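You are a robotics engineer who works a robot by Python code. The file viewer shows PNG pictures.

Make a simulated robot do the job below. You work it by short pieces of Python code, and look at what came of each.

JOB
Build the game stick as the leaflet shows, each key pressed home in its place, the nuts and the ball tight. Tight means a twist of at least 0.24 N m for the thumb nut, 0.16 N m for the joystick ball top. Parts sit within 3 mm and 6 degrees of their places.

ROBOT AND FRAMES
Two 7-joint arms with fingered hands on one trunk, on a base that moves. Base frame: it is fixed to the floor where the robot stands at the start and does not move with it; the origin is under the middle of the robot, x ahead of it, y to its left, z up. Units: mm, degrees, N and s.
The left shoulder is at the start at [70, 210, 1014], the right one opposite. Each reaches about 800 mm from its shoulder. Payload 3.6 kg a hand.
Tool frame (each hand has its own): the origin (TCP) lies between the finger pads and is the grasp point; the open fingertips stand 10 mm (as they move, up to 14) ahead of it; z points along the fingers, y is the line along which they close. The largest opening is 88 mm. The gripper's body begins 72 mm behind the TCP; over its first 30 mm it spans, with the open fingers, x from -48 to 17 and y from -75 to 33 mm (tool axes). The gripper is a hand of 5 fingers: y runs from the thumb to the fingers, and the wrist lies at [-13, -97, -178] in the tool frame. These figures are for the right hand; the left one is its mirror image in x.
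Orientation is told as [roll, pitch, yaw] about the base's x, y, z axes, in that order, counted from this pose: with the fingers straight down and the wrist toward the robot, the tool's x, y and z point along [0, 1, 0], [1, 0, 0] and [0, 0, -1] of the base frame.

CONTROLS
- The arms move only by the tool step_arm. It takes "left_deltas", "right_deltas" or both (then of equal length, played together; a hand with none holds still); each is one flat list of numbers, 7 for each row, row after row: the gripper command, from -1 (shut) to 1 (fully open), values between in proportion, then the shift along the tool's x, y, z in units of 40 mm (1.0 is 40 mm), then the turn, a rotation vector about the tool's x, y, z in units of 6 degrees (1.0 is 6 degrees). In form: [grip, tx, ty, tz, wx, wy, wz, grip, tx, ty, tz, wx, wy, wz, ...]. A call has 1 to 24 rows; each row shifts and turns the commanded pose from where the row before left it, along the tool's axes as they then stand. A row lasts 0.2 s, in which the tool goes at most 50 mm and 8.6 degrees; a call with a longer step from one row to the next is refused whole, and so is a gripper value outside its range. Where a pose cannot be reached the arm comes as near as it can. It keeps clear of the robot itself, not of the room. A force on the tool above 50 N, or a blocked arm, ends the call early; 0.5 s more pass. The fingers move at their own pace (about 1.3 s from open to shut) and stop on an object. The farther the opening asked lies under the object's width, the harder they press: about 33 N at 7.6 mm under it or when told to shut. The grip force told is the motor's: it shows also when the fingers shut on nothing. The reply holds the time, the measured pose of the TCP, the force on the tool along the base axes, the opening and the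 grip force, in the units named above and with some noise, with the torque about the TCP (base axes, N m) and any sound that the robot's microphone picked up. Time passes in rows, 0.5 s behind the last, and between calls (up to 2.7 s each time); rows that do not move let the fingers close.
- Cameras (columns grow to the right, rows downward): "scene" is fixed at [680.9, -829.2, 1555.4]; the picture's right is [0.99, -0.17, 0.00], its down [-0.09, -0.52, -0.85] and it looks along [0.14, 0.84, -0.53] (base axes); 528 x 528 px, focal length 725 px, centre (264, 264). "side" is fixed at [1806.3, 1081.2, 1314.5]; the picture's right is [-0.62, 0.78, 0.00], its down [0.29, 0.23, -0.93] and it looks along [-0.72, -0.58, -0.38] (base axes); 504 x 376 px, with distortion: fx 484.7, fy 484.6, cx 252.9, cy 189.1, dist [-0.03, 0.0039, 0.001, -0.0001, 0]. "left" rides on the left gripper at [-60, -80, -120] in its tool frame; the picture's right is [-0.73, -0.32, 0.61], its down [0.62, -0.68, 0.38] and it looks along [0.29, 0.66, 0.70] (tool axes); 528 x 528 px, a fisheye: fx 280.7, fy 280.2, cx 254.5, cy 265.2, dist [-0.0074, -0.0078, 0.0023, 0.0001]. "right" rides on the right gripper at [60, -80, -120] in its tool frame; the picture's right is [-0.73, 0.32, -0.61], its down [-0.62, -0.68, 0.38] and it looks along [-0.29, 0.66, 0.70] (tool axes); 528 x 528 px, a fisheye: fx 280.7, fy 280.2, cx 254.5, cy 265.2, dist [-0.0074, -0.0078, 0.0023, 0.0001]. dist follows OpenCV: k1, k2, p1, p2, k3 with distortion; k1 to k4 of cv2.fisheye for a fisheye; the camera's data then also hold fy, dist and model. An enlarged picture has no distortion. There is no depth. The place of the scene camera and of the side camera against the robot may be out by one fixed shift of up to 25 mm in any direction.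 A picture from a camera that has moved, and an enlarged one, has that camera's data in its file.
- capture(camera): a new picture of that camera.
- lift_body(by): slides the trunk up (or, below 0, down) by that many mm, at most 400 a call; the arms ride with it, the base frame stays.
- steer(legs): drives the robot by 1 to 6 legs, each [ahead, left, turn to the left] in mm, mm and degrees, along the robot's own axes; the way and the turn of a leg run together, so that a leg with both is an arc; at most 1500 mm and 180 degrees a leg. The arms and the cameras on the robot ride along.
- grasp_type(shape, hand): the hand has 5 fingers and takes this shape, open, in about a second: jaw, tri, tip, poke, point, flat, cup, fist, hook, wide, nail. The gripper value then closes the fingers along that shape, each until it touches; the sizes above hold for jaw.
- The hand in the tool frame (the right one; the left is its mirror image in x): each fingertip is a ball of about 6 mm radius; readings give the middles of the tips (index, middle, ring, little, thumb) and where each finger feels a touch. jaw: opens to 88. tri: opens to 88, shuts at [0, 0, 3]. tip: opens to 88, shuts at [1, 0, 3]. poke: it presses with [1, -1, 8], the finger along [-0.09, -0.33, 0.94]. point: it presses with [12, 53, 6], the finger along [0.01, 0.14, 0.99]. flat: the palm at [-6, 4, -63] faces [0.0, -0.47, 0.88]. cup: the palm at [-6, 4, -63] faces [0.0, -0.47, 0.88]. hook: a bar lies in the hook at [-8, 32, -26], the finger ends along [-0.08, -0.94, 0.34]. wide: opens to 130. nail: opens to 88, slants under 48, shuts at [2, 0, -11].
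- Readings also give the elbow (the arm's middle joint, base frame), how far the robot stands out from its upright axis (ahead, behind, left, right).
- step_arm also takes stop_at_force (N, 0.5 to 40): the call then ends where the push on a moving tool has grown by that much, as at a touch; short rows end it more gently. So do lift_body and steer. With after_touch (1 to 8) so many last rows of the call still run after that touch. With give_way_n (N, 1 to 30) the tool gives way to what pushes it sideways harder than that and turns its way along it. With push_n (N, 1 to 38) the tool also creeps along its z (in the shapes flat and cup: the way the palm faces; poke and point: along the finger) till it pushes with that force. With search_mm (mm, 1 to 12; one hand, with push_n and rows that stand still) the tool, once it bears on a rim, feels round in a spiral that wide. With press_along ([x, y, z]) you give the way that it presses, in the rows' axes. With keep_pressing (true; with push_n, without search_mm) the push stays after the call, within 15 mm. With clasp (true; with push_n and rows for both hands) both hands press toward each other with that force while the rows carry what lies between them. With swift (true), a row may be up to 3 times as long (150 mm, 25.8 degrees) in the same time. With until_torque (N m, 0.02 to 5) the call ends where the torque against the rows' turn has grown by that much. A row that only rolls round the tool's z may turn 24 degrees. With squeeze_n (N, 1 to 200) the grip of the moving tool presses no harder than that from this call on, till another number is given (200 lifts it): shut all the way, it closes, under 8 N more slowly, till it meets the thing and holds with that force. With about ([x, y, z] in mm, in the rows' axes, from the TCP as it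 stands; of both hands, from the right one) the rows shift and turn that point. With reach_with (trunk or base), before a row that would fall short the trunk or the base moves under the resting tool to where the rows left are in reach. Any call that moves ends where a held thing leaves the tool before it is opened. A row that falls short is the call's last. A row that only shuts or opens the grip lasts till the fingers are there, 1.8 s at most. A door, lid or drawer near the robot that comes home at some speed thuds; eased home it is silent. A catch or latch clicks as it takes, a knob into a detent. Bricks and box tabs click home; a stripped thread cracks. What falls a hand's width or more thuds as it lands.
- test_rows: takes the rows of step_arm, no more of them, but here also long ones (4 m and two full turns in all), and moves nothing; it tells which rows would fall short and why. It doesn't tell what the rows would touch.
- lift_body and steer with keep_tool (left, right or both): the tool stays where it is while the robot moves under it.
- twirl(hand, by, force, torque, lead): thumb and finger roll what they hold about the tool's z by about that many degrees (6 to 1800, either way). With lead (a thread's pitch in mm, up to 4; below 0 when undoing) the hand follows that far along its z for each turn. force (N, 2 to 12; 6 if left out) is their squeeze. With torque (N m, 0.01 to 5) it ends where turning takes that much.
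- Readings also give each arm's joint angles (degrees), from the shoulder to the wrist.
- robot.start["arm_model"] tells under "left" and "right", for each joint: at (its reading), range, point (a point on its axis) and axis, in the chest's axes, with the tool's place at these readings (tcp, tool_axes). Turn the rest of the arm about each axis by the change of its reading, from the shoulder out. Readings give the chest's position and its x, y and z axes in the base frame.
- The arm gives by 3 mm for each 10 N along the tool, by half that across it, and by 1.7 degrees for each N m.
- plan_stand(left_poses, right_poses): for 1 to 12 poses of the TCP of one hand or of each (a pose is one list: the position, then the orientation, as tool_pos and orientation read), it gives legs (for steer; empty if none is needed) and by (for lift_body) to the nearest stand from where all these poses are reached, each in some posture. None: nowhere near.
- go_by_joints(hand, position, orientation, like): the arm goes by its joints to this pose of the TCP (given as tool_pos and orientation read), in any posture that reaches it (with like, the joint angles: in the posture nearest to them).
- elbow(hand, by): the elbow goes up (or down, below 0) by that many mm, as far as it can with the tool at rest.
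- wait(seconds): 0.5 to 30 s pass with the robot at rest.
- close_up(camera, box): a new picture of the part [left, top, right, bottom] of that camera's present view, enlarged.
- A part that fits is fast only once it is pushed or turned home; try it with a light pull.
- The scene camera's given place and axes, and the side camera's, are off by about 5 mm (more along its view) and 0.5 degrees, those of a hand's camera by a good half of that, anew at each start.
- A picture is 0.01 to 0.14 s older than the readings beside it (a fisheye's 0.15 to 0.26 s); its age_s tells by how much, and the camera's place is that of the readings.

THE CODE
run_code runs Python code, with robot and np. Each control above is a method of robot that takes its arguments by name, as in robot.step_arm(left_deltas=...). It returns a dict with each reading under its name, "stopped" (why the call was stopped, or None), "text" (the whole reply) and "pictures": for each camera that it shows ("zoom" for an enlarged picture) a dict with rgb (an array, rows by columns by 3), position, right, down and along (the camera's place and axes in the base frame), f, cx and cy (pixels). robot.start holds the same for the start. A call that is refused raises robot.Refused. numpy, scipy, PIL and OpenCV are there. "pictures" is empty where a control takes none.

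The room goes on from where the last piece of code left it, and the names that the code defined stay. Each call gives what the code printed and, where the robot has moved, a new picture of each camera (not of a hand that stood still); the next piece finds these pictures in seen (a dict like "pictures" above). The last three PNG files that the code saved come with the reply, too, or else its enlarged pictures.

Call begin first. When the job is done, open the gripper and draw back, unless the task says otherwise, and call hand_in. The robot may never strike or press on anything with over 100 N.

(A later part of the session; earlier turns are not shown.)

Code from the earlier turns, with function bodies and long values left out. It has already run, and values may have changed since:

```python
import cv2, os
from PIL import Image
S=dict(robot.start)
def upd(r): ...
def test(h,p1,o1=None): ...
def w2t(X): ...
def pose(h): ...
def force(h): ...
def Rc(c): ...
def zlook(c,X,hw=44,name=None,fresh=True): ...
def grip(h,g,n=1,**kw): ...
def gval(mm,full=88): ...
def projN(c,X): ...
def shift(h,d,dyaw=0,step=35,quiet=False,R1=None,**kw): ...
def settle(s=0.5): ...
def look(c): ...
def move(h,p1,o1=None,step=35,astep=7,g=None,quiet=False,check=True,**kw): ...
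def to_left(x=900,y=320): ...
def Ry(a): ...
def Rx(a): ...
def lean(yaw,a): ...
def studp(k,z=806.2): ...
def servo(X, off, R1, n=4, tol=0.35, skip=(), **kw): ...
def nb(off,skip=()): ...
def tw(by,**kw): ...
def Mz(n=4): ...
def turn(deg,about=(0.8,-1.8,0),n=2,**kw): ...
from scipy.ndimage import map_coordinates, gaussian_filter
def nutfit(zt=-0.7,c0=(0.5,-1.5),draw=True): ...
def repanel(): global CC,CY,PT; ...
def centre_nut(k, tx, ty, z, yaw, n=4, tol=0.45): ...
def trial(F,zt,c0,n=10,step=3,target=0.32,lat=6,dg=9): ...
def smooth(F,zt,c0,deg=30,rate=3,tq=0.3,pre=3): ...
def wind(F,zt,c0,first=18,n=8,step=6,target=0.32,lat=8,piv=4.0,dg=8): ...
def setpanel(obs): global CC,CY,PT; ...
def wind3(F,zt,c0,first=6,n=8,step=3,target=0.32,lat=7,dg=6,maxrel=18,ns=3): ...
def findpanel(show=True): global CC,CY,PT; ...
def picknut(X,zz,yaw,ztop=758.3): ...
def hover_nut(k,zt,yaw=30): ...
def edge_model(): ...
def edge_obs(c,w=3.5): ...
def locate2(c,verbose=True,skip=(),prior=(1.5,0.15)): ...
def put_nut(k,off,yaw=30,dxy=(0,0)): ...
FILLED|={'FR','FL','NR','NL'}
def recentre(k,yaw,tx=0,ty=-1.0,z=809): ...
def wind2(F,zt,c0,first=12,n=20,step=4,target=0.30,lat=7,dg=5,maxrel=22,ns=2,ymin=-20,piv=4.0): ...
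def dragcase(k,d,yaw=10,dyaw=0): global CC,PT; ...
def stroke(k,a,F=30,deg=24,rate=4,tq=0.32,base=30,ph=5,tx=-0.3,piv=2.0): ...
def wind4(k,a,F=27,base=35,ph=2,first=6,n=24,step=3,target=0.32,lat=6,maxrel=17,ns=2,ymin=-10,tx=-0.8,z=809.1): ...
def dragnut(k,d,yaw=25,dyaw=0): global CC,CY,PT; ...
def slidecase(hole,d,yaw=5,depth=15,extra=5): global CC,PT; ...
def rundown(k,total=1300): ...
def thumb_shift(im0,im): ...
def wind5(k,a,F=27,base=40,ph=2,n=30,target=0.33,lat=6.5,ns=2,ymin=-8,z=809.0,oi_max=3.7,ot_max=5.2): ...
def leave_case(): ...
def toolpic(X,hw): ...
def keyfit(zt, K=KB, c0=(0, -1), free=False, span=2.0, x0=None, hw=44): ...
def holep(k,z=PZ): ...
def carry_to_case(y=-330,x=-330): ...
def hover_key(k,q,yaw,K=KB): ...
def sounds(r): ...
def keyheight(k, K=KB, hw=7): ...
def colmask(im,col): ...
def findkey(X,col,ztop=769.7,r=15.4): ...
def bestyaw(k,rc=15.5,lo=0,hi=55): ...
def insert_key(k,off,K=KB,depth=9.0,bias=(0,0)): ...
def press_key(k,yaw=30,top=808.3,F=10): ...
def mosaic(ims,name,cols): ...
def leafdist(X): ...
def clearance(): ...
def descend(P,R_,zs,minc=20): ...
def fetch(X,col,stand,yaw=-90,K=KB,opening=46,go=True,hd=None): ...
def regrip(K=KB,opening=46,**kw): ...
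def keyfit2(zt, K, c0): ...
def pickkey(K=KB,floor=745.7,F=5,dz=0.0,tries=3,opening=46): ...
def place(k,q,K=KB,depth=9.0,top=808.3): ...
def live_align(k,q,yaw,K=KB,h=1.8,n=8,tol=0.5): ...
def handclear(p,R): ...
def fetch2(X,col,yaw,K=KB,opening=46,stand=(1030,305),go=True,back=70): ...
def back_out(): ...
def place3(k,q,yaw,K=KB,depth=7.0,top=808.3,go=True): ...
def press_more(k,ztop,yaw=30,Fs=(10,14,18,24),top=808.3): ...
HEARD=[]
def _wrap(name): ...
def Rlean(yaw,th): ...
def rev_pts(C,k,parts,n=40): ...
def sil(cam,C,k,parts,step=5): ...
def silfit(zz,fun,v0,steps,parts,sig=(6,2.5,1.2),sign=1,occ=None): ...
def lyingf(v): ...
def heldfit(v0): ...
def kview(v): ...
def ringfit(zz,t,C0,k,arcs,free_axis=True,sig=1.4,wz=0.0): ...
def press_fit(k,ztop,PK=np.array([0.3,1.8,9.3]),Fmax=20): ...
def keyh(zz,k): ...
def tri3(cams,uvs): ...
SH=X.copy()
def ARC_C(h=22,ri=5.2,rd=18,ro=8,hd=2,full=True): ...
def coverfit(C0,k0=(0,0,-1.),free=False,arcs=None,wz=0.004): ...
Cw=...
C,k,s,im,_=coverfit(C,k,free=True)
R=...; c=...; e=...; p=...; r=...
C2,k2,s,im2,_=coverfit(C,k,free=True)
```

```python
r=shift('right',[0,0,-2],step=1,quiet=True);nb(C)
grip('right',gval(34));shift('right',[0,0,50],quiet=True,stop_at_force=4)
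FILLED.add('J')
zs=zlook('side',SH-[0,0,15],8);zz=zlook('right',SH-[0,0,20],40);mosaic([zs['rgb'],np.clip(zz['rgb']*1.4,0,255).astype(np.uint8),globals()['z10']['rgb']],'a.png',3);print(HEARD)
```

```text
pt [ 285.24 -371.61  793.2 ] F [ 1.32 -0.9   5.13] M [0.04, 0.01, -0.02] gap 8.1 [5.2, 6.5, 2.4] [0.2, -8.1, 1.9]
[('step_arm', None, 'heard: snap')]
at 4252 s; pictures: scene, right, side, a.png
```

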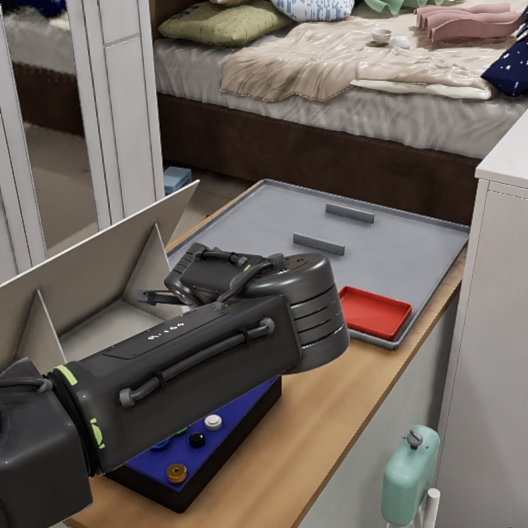

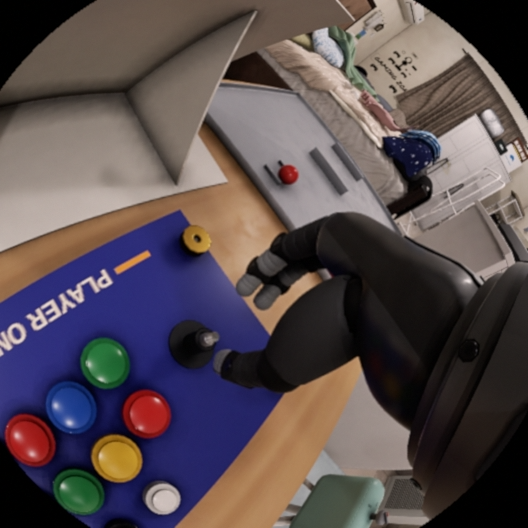

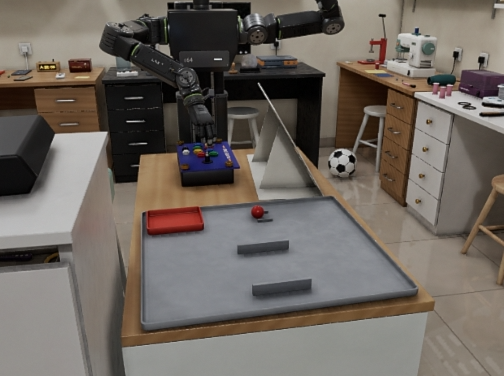

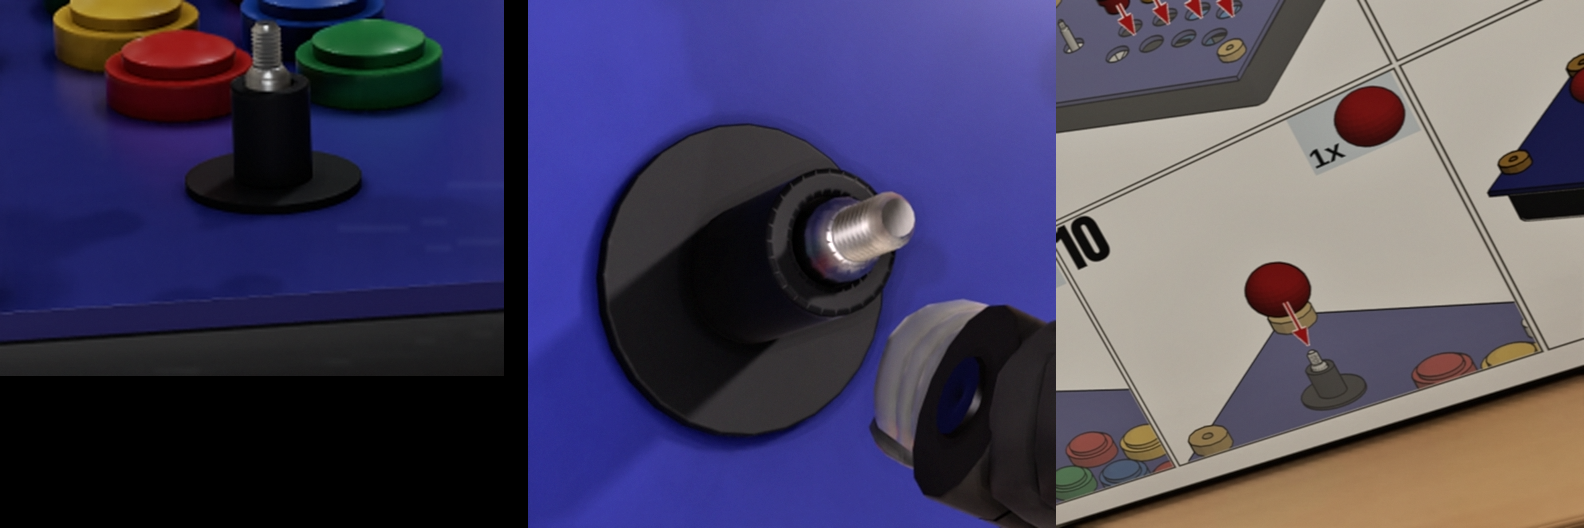

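```python
grip('right',gval(52),squeeze_n=7);leave_case();to_left(x=990,y=305)
descend([720,-220],[0,0,-125],(1040,))
descend([690,-250],[0,0,-140],(940,))
descend([640,-268],[0,0,-150],(870,830))
zb1=zlook('right',[612,-268,762],50)
move('right',[625,-250,825],[0,0,-110],quiet=True);print(np.round(clearance()))
zb2=zlook('right',[612,-268,762],50)
mosaic([zb1['rgb'],zb2['rgb']],'a.png',2)
```

```text
right pos [ 150.  -519.6 1088.5] ori [ 0.3  0.1 -0.2] F [-0.1 -0.1 -0.8] M [-0.02  0.02  0.04] gap 52.2 gf 0.0 
[132.4, 56.6, -114.2, 126.2, 80.6, -72.2, 70.5]
base [844. 405.] heading -89.6 chest z 1148.7 stop None
base [988. 304.] heading -90.1 chest z 1148.7 stop None
clear by [250. 170.] elbow [ 558.   62. 1276.]
clear by [188. 133.] elbow [ 578.   19. 1240.]
clear by [116.  85.] elbow [ 588.   -4. 1175.]
[75. 65.]
at 4295 s; pictures: scene, right, left, side, a.png
```

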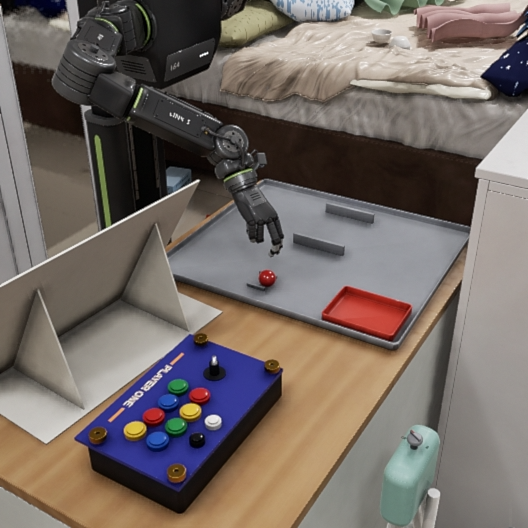

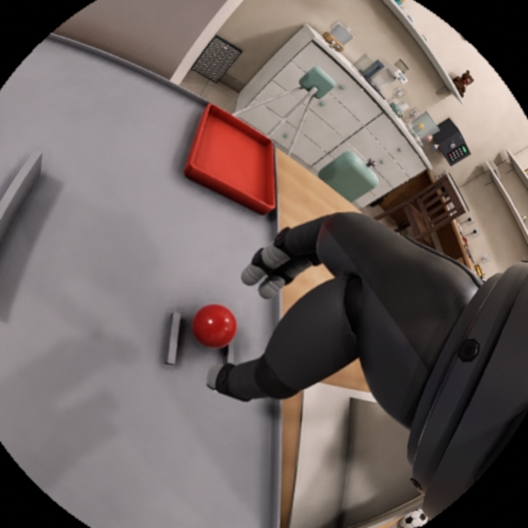

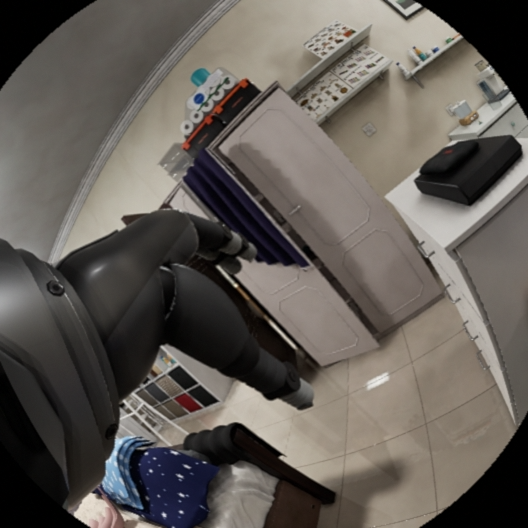

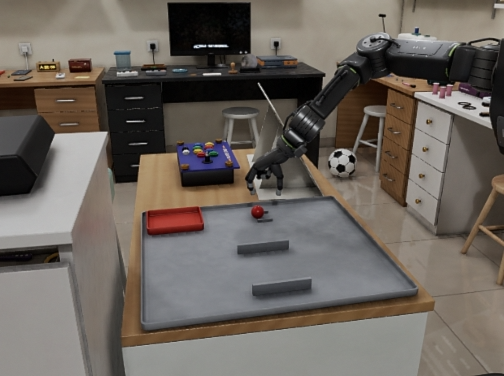

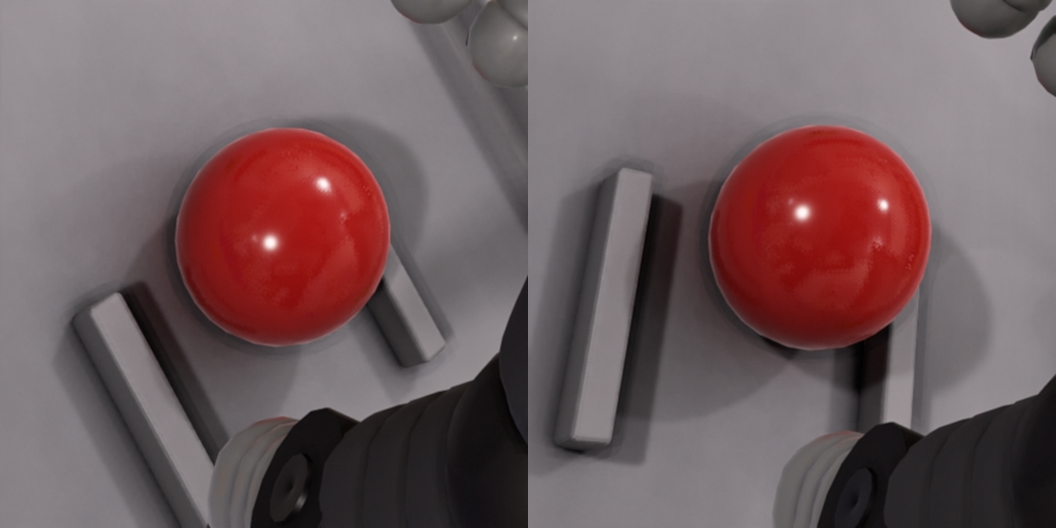

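```python
def ballcone(zz,plot=True,occ_ok=True):
    f=zz['rgb'].astype(float)+4;m=((f[...,0]>1.55*f[...,1])&(f[...,0]>1.55*f[...,2])).astype(np.uint8)
    m=cv2.morphologyEx(m,cv2.MORPH_OPEN,np.ones((5,5),np.uint8));cs,_=cv2.findContours(m,cv2.RETR_EXTERNAL,cv2.CHAIN_APPROX_NONE);U=max(cs,key=cv2.contourArea)[:,0].astype(float)
    dirs=lambda U:(lambda d:d/np.linalg.norm(d,axis=1)[:,None])(np.c_[(U[:,0]-zz['cx'])/zz['f'],(U[:,1]-zz['cy'])/zz['f'],np.ones(len(U))])
    d=dirs(U);best=None;rng=np.random.default_rng(0);tol=1.5/zz['f']
    for i in range(400):
        j=rng.choice(len(d),3,replace=False)
        try: n=np.linalg.solve(d[j],np.ones(3))
        except: continue
        a=np.arccos(min(1,1/np.linalg.norm(n)));e=np.arccos(np.clip(d@n/np.linalg.norm(n),-1,1))-a;sc=(abs(e)<tol).sum()-2*(e>3*tol).sum()
        if best is None or sc>best[0]: best=(sc,abs(e)<tol*1.3)
    n=np.linalg.lstsq(d[best[1]],np.ones(best[1].sum()),rcond=None)[0];ax=n/np.linalg.norm(n);a=np.arccos(1/np.linalg.norm(n))
    # refine on the strongest edge along each radius
    e1=np.cross(ax,[0,1.,0]);e1/=np.linalg.norm(e1);e2=np.cross(ax,e1);g=gaussian_filter(np.log(f+8),(0.8,0.8,0));P=[]
    th=np.arctan2(d[best[1]]@e2,d[best[1]]@e1)[::3];da=np.arange(-4,6.1,0.25)/zz['f']
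    for t in th:
        D=np.outer(np.cos(a+da),ax)+np.outer(np.sin(a+da),np.cos(t)*e1+np.sin(t)*e2);u=np.c_[zz['cx']+zz['f']*D[:,0]/D[:,2],zz['cy']+zz['f']*D[:,1]/D[:,2]]
        pr=map_coordinates(g[...,0]-g[...,1],u.T[::-1],order=1);P.append(D[np.argmin(np.gradient(pr))])
    P=np.array(P);n=np.linalg.lstsq(P,np.ones(len(P)),rcond=None)[0];ax=n/np.linalg.norm(n);a=np.arccos(1/np.linalg.norm(n))
    im=zz['rgb'].copy()
    for t in np.linspace(0,6.28,70):
        e1=np.cross(ax,[0,1.,0]);e1/=np.linalg.norm(e1);e2=np.cross(ax,e1);D=np.cos(a)*ax+np.sin(a)*(np.cos(t)*e1+np.sin(t)*e2);cv2.circle(im,(int(round(zz['cx']+zz['f']*D[0]/D[2])),int(round(zz['cy']+zz['f']*D[1]/D[2]))),1,(0,255,255),-1)
    return Rc(zz)@ax,a,im,best[1].mean()
ims=[];A=np.zeros((3,3));b=np.zeros(3);obs=[]
for z_ in(zb1,zb2):
    ax,a,im,fr=ballcone(z_);ims.append(im);P_=np.eye(3)-np.outer(ax,ax);A+=P_;b+=P_@z_['position'];obs.append((z_['position'],ax,a))
    print('if R=17.5:',(z_['position']+ax*17.5/np.sin(a)).round(2),'if R=17:',(z_['position']+ax*17/np.sin(a)).round(2),fr)
X=np.linalg.solve(A,b);print(X.round(2),[round(np.linalg.norm(X-o)*np.sin(a),2) for o,ax,a in obs])
zsc=zlook('scene',X,14);zsd=zlook('side',X,9)
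for z_ in(zsc,zsd):
    ax,a,im,fr=ballcone(z_);ims.append(im);print('R',np.linalg.norm(X-z_['position'])*np.sin(a))
mosaic(ims,'a.png',2)
```

```text
if R=17.5: [ 606.82 -268.63  757.79] if R=17: [ 610.47 -269.04  763.23] 0.9918032786885246
if R=17.5: [ 607.77 -271.85  757.45] if R=17: [ 610.63 -269.87  762.78] 0.9349206349206349
[ 611.64 -269.14  764.84] [np.float64(16.85), np.float64(16.81)]
R 17.99104745112619
R 17.05718638868837
at 4295 s; pictures: a.png
```

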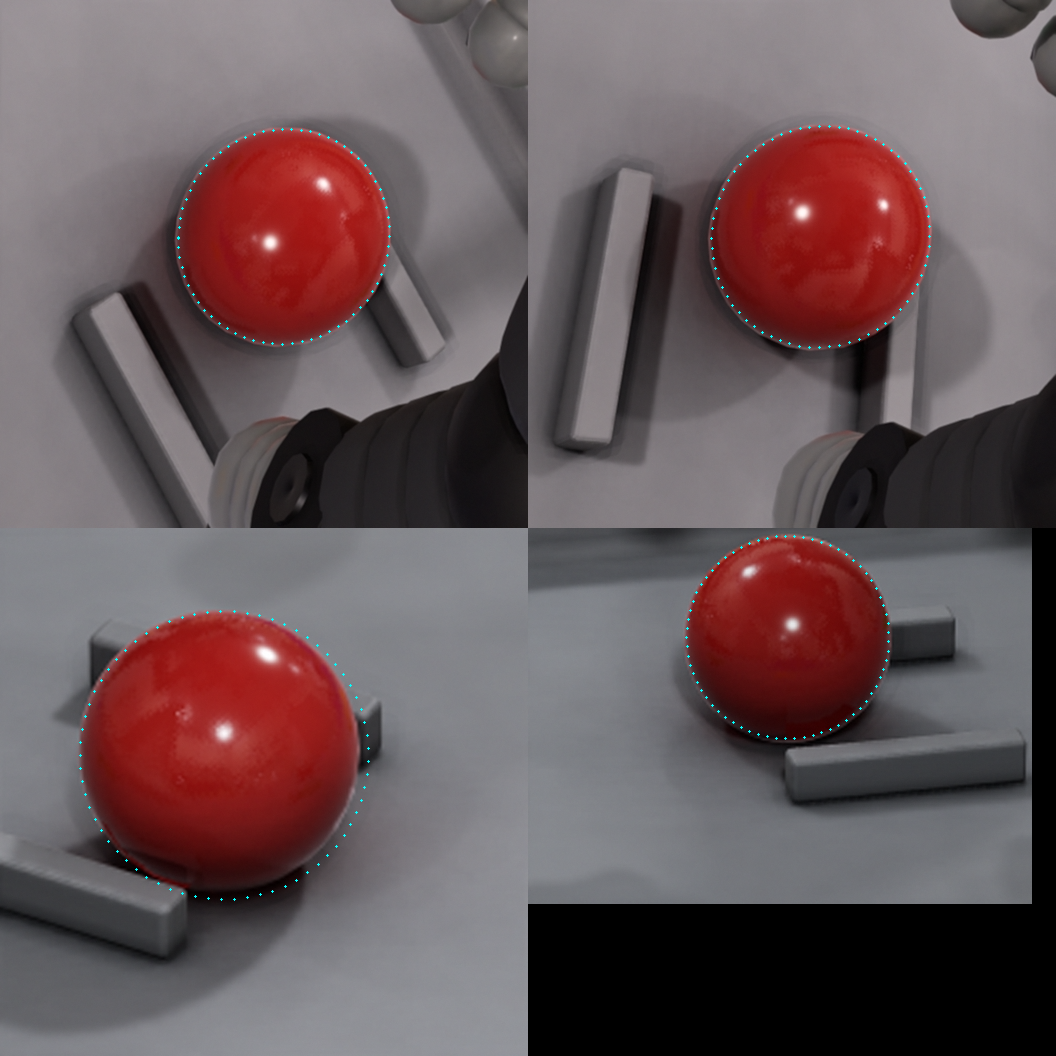

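```python
RB=17.15
def ballfit(C0,hw=52,zfix=None):
    c=look('right');p,R=c['tool'];zz,t=toolpic(p+R@np.array(C0,float),hw);t=dict(t);t['rgb']=zz['rgb']
    ax,a,im,fr=ballcone(t);C=t['position']+ax*RB/np.sin(a)
    if zfix is not None: C2=t['position']+ax*(zfix-t['position'][2])/ax[2]
    else: C2=C
    return C,C2,fr,im,zz['tool']
Bw=np.array([609.6,-269.5,761.5])
move('right',[Bw[0],Bw[1],790],[0,0,-105],quiet=True,stop_at_force=3);print(np.round(clearance()))
for zt in(775,764,764,764):
    p,R=look('right')['tool'];C0=R.T@(Bw-p)
    C,C2,fr,im,(p,R)=ballfit(C0,zfix=C0[2]);print('ball in tool',C.round(2),C2.round(2),'fr %.2f'%fr,(p+R@C).round(1));Bw[:2]=(p+R@C2)[:2]
    d=R@np.array([C2[0]+0.2,C2[1]+0.3,0]);d[2]=zt-p[2]
    if np.hypot(*d[:2])<0.8 and abs(d[2])<1.0 and zt==764: break
    shift('right',d,quiet=True,stop_at_force=2.5,step=5)
    if S['stopped']: break
mosaic([im],'a.png',1)
```

```text
[47. 52.]
ball in tool [-1.46 -0.33 26.52] [-1.69 -0.04 27.08] fr 0.99 [ 609.8 -269.9  762.1]
ball in tool [ 0.67 -0.02 13.18] [ 0.72 -0.07 13.08] fr 0.94 [ 609.2 -269.7  761.4]
ball in tool [-0.65 -1.1   3.75] [-0.26 -1.59  2.93] fr 0.91 [ 609.2 -269.   760.7]
ball in tool [-0.92  1.06  3.07] [-0.29  0.26  1.76] fr 0.94 [ 609.1 -269.7  760.2]
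at 4303 s; pictures: scene, right, side, a.png
```

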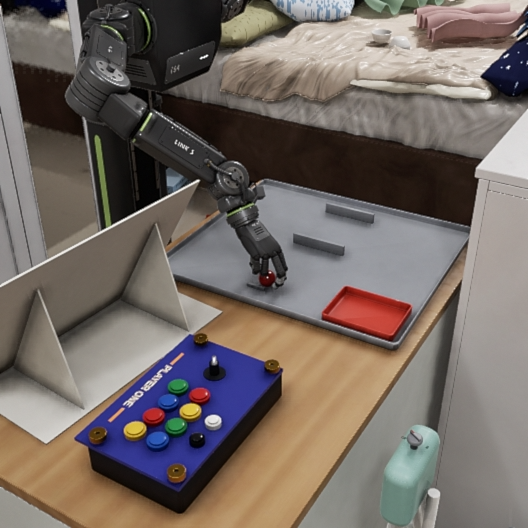

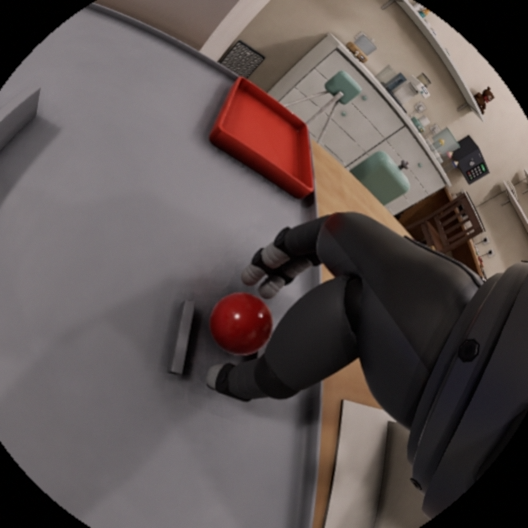

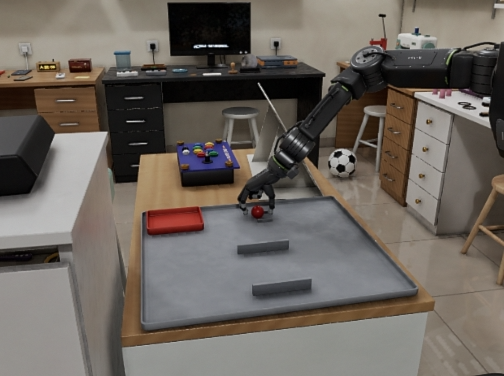

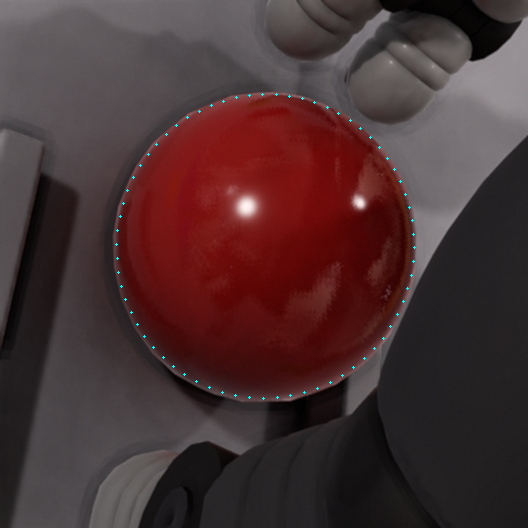

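```python
s0=zlook('side',Bw,10)
grip('right',-1,squeeze_n=7);grip('right',-1,n=3);print(S['right_touch'],S['right_finger_gap'],S['right_fingertips'])
s1=zlook('side',Bw,10);C,C2,fr,im0,_=ballfit([0,0,2.5]);print(C.round(2),fr)
shift('right',[0,0,14],step=5,quiet=True)
for i in range(3):
    C,C2,fr,im,_=ballfit(C);print(C.round(2),round(fr,2),S['right_touch'],S['right_grip_force'] if 'right_grip_force' in S else '');upd(robot.wait(seconds=8))
s2=zlook('side',Bw+[0,0,10],10)
mosaic([s0['rgb'],s1['rgb'],s2['rgb'],im0,im],'a.png',3)
```

```text
[[5.8, 14.8, 4.4], [-5.4, 15.9, 2.5], None, None, [-1.2, -18.8, 3.0]] 27.3 [[7.2, 19.4, 3.7], [-8.4, 19.5, 2.8], [-20.8, -5.5, -54.1], [-31.3, -3.9, -58.2], [-0.4, -23.4, 2.7]]
[-1.64 -0.01  3.83] 0.7439165701042874
[-1.05 -1.16  2.38] 0.71 [[6.3, 15.2, 4.8], [-6.3, 15.1, 2.8], None, None, [-0.5, -17.0, 3.1]] 
[-1.21 -1.41  2.6 ] 0.69 [[5.1, 13.5, 3.8], [-6.2, 13.9, 3.3], None, None, [0.3, -19.2, 3.0]] 
[-1.29 -1.67  2.59] 0.71 [[6.5, 14.0, 4.6], [-5.7, 13.6, 3.5], None, None, [-0.1, -19.1, 2.5]]
at 4333 s; pictures: scene, right, side, a.png
```

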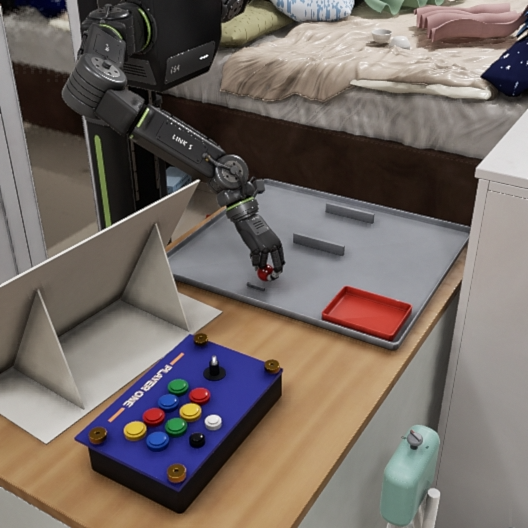

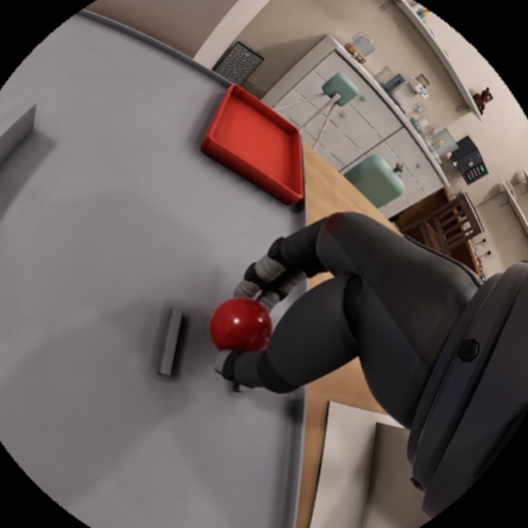

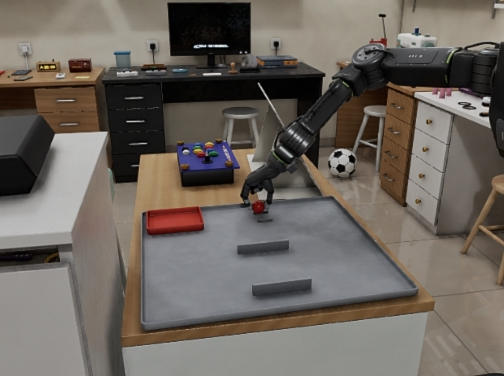

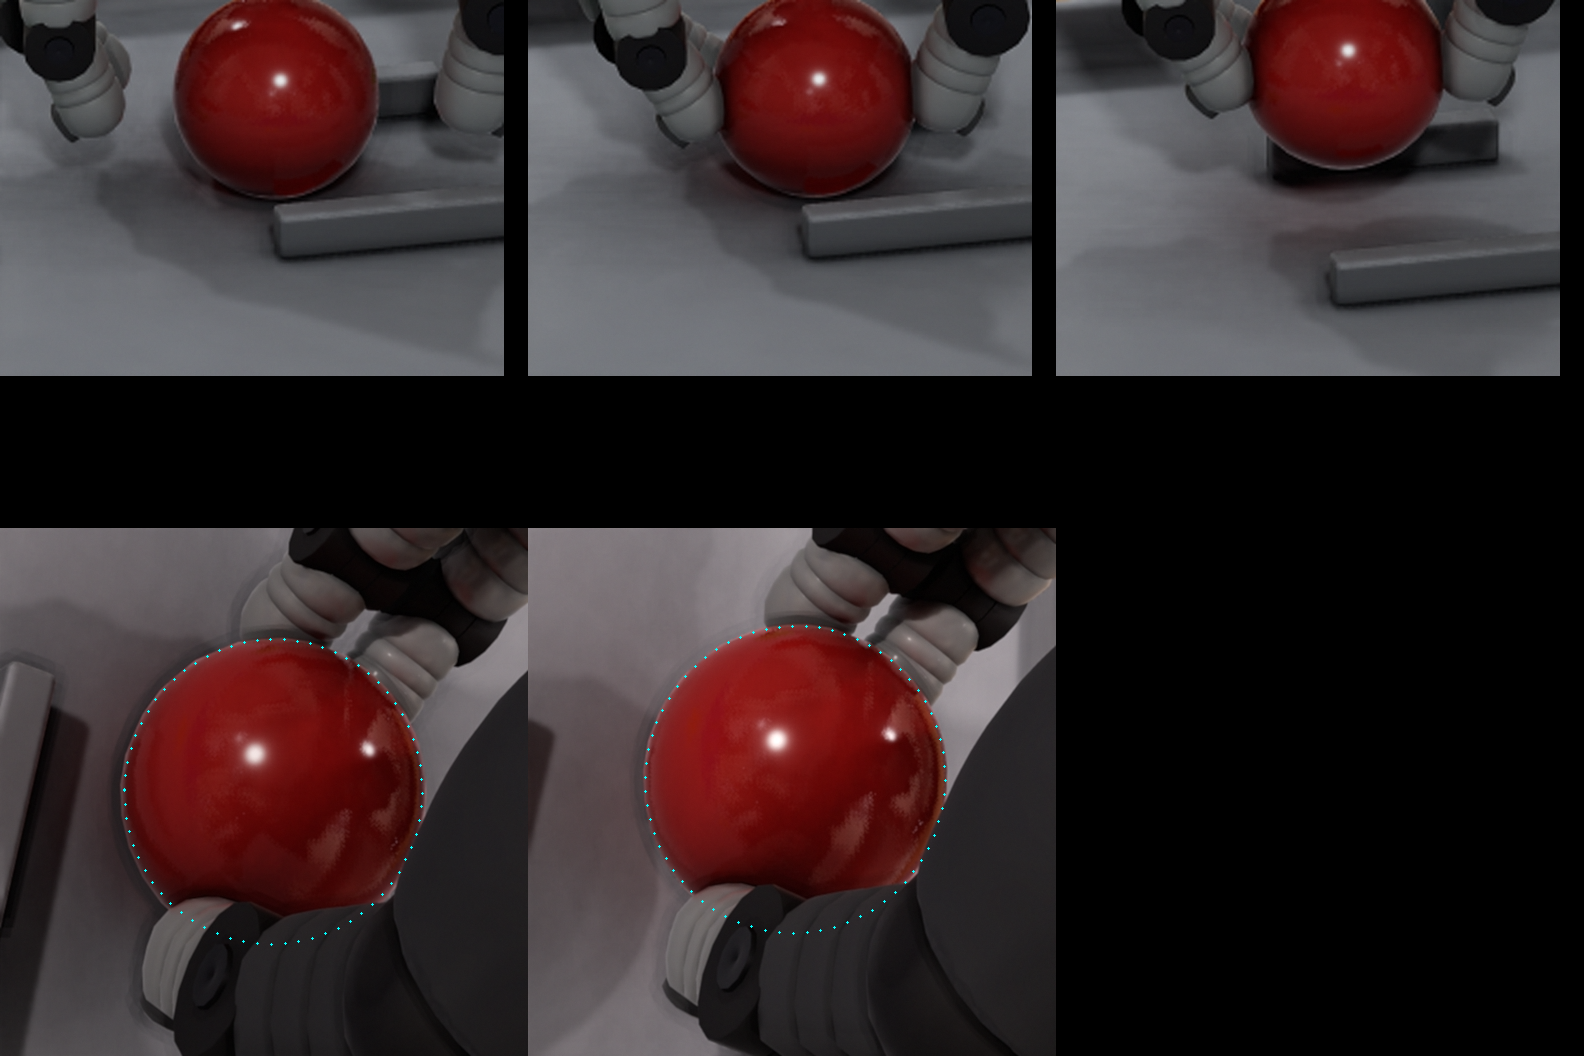

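```python
CB=C.copy()
move('right',[700,-220,830],[0,0,-100],quiet=True,step=20)
move('right',[870,-160,830],[0,0,-90],quiet=True,step=20)
for th in(25,45,60,70):
    R_=Rlean(-90,th);t=test('right',np.array([900,-160,830.]),R_).split('\n')[0];print(th,t[:150])
    if not t.startswith('every'): break
    move('right',[900,-160,830],R_,quiet=True,astep=5);print(np.round(clearance()),S['right_joint angles'],w2t(S['right_elbow']).round())
settle();p,R=pose('right');zs=zlook('side',p+R@CB+[0,0,10],20);mosaic([zs['rgb']],'a.png',1)
```

```text
25 every row is in reach
[149. 266.] [76.1, 51.5, -108.4, 122.4, 21.7, -46.8, 108.7] [ 555.   30. 1099.]
45 every row is in reach
[144. 215.] [63.8, 58.1, -100.4, 117.5, 9.2, -24.0, 121.5] [ 535.   70. 1066.]
60 every row is in reach
[138. 191.] [41.4, 58.8, -79.2, 111.5, -4.7, -7.9, 132.6] [ 531.  110. 1018.]
70 every row is in reach
[130. 171.] [27.3, 55.9, -64.1, 106.0, -6.3, 3.7, 133.7] [538. 135. 986.]
at 4343 s; pictures: scene, right, side, a.png
```

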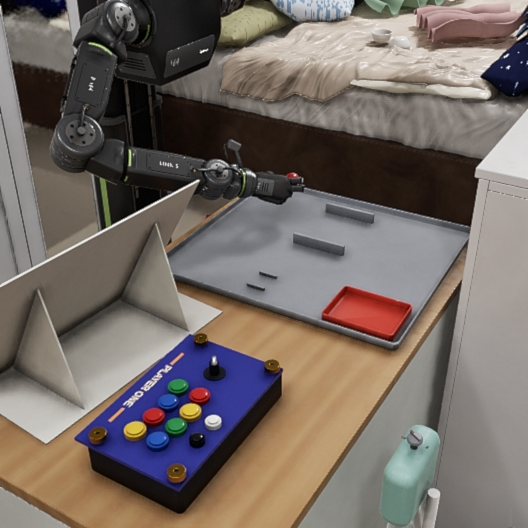

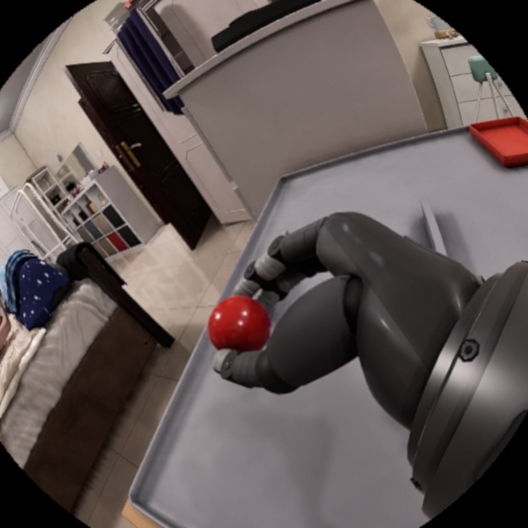

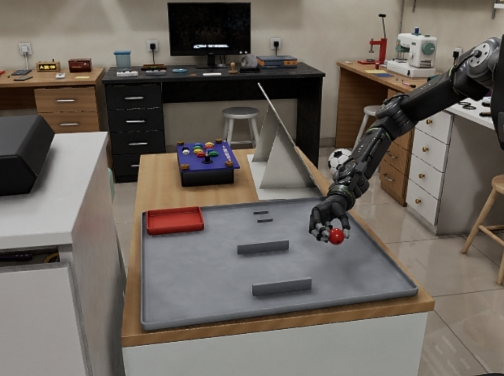

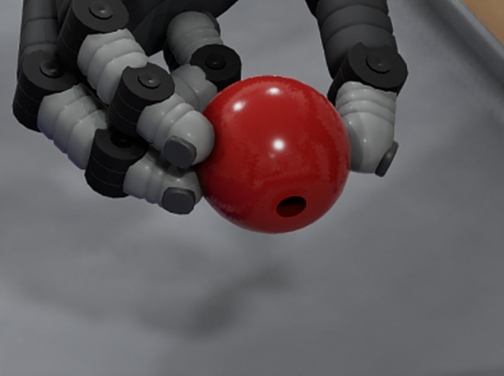

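```python
def holedir(cam='side',hw=12):
    settle();p,R=pose('right');zs=zlook(cam,p+R@CB+[0,0,10],hw);ax,a,im,fr=ballcone(zs)
    Cc=zs['position']+ax*17.2/np.sin(a);f=zs['rgb'].astype(float)
    uc=projN(zs,Cc[None])[0];rp=np.tan(a)*zs['f'];yy,xx=np.mgrid[:f.shape[0],:f.shape[1]];inside=np.hypot(xx-uc[0],yy-uc[1])<rp*0.95
    loc=cv2.medianBlur(zs['rgb'][...,0],71).astype(float);m=((f[...,0]<0.62*loc)&inside&(f[...,0]>1.2*f[...,1])).astype(np.uint8)
    m=cv2.morphologyEx(m,cv2.MORPH_CLOSE,np.ones((5,5),np.uint8));cs,_=cv2.findContours(m,cv2.RETR_EXTERNAL,cv2.CHAIN_APPROX_NONE);U=cv2.convexHull(max(cs,key=cv2.contourArea))[:,0].astype(float)
    d=np.c_[(U[:,0]-zs['cx'])/zs['f'],(U[:,1]-zs['cy'])/zs['f'],np.ones(len(U))]@Rc(zs).T;d/=np.linalg.norm(d,axis=1)[:,None];o=zs['position']-Cc
    b=d@o;t=-b-np.sqrt(np.maximum(b*b-(o@o-17.2**2),0));P=(o+d*t[:,None])/17.2
    n=np.linalg.lstsq(P,np.ones(len(P)),rcond=None)[0];h=n/np.linalg.norm(n);rh=17.2*np.sqrt(max(0,1-1/(n@n)))
    for u in U: cv2.circle(im,(int(u[0]),int(u[1])),1,(0,255,0),-1)
    ht=R.T@h;print('hole in tool',ht.round(3),'off axis %.1f deg'%np.degrees(np.arccos(ht[2])),'radius %.2f'%rh,'fr %.2f'%fr);return ht,im,zs
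ht,im,zs=holedir();C,_,fr,im2,_=ballfit(CB);print(C.round(2));mosaic([im,im2],'a.png',2)
```

```text
hole in tool [0.1  0.05 0.99] off axis 6.2 deg radius 3.08 fr 0.69
[-0.56 -1.63  2.94]
at 4343 s; pictures: a.png
```

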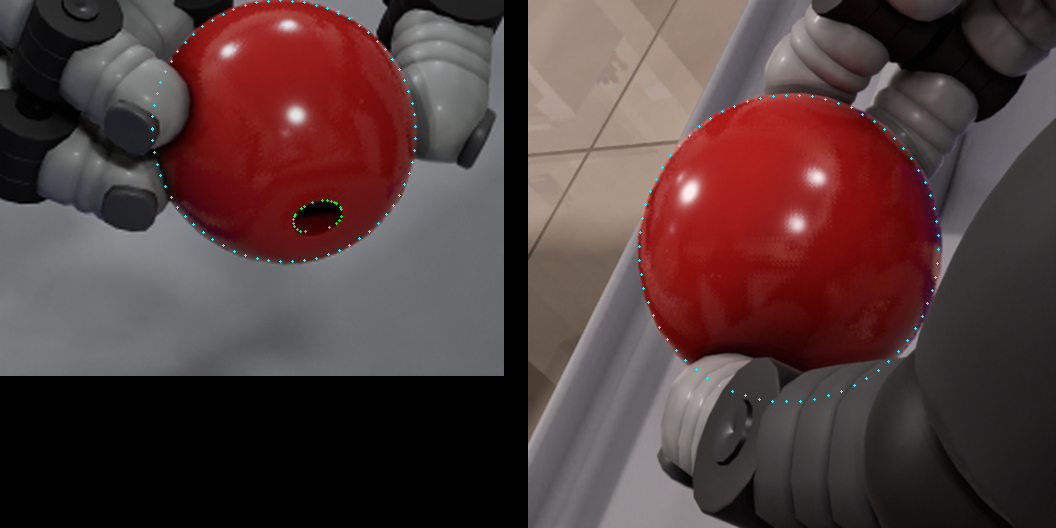

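```python
def holepx(zs,u,hf=15.3):
    ax,a,im,fr=ballcone(zs);Cc=zs['position']+ax*17.2/np.sin(a);d=Rc(zs)@[(u[0]-zs['cx'])/zs['f'],(u[1]-zs['cy'])/zs['f'],1];d/=np.linalg.norm(d);o=zs['position']-Cc;b=d@o
    return (o+d*(-b-np.sqrt(b*b-(o@o-hf**2))))/hf
p,R=pose('right')
for hf in(15,15.5,16): print(hf,(R.T@holepx(zs,(318,217.5),hf)).round(3))
g=zs['rgb'][130:270,230:400,0].astype(float);g=cv2.resize(np.clip((g-60)*3,0,255).astype(np.uint8),None,fx=4,fy=4,interpolation=cv2.INTER_CUBIC);Image.fromarray(g).save('a.png')
for th in(60,45,25,0):
    move('right',[890,-160,830],Rlean(-90,th),quiet=True,astep=5);print(S['right_joint angles'])
C,_,fr,im2,_=ballfit(CB);print(C.round(2))
```

```text
15 [-0.04 -0.02  1.  ]
15.5 [-0.01 -0.    1.  ]
16 [0.03 0.01 1.  ]
[42.5, 60.6, -80.2, 111.5, -4.3, -6.4, 133.3]
[67.8, 59.4, -105.3, 117.6, 5.1, -22.4, 126.9]
[83.8, 51.5, -117.2, 122.7, 20.6, -43.6, 114.0]
[91.9, 35.4, -120.9, 122.0, 34.2, -69.4, 105.9]
[ 0.49 -2.11  2.89]
at 4349 s; pictures: scene, right, side, a.png
```

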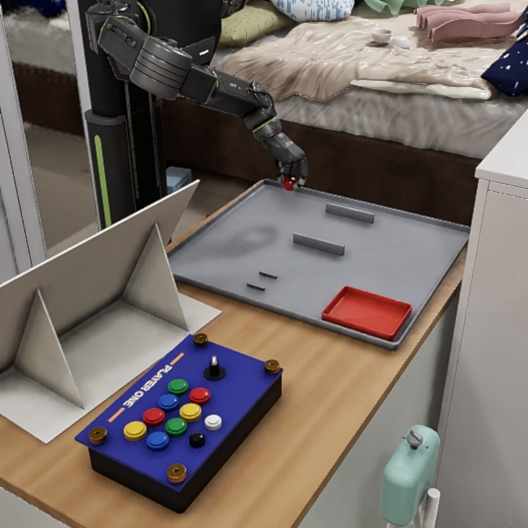

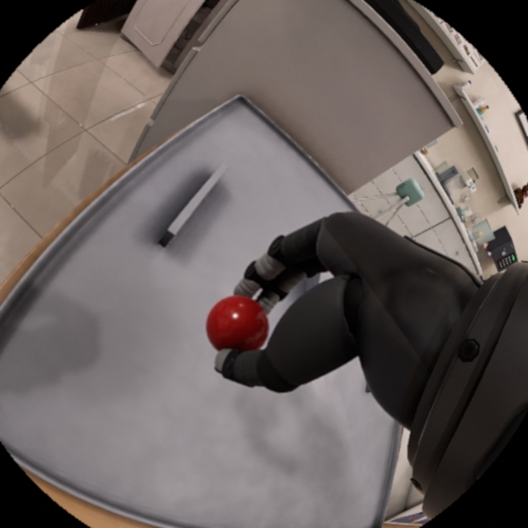

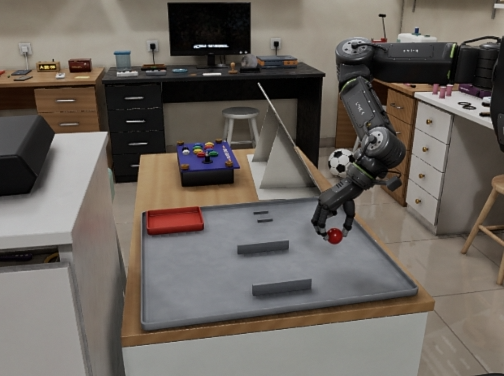

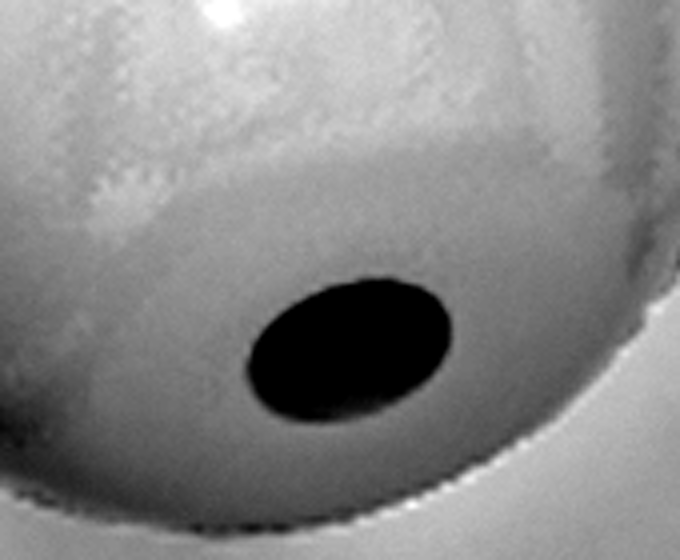

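```python
CB=C.copy()
move('right',[850,-170,950],[0,0,-92],quiet=True,step=25);C,_,fr,im2,_=ballfit(CB);print(C.round(2),S['right_joint angles']);assert abs(C[2]-2.8)<2 and abs(C[0])<2.5
carry_to_case(y=-330,x=-320)
move('right',[250,-515,860],[0,0,20],quiet=True,step=25)
C,_,fr,im,_=ballfit(C);print(C.round(2),fr,S['right_touch'],S['right_joint angles']);mosaic([im],'a.png',1)
```

```text
[ 1.01 -1.52  3.22] [109.2, 47.5, -115.3, 129.2, 54.3, -71.0, 92.5]
right pos [ 794.1 -166.2 1087.6] ori [  0.3   0.  -90.5] F [0.  0.6 0.2] M [-0.03 -0.03  0.01] gap 27.2 gf 5.3 
base [-483.  412.] heading -90.9 chest z 1149.4 stop None
base [-456. -351.] heading -0.1 chest z 1147.9 stop None
base [-318. -329.] heading -0.1 chest z 1149.7 stop None
[ 0.61 -1.4   3.37] 0.7908571428571428 [[6.5, 15.7, 3.7], [-6.2, 15.1, 2.8], None, None, [-0.7, -17.7, 2.4]] [101.0, 46.6, -125.4, 101.2, 57.8, -33.7, 56.2]
at 4375 s; pictures: scene, right, left, side, a.png
```

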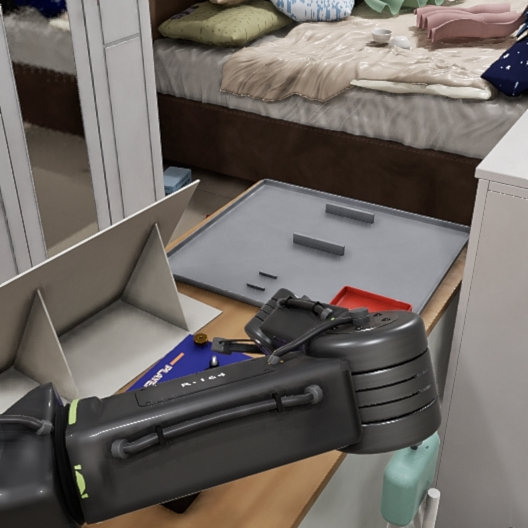

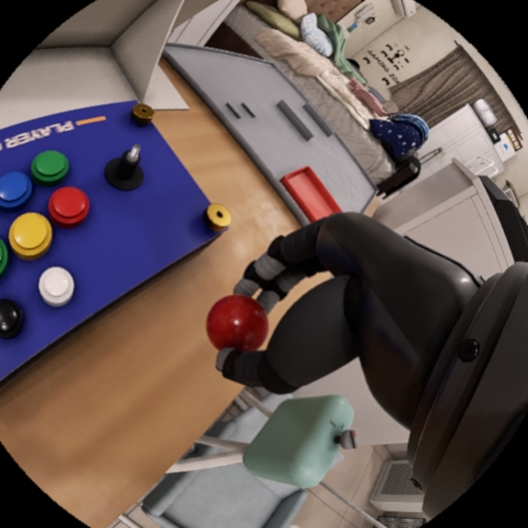

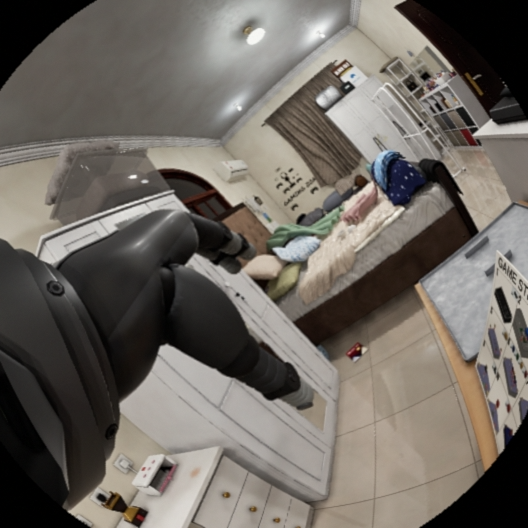

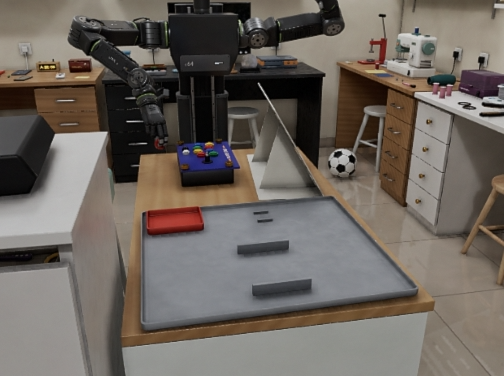

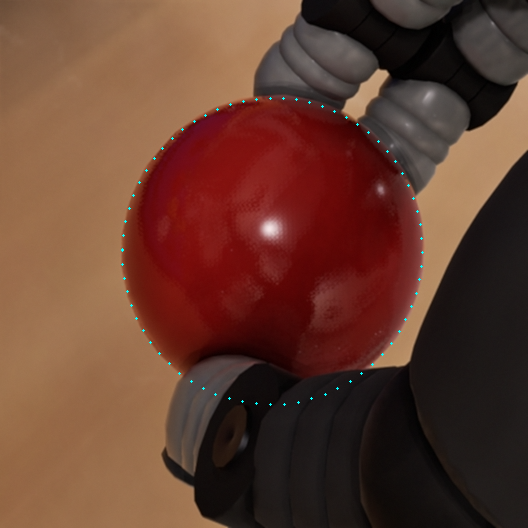

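```python
move('right',[250,-512,770],[0,0,20],quiet=True,step=25)
r=shift('right',[0,0,-14],step=1.2,stop_at_force=1.5,quiet=True);print(r['stopped']);C,_,fr,im0,(p,R)=ballfit(C);print(C.round(2),(p+R@C).round(1),force('right'))
grip('right',gval(44));C1,_,fr,im,(p,R)=ballfit(C);print(C1.round(2),(p+R@C1).round(1),fr)
mosaic([im0,im,zlook('side',p+R@C1,8)['rgb']],'a.png',3)
```

```text
stopped in row 11 (right hand): the force on the tool changed by as much as was asked; the commanded pose now lies on the row's line, as far along as the tool got
[  39.95  -58.84 -107.24] [ 181.9 -493.9  868.2] [ 0.5   0.04 -0.9 ]
[-110.54   25.93  -49.46] [ 313.  -606.1  809.9] 0.29464285714285715
at 4382 s; pictures: scene, right, side, a.png
```

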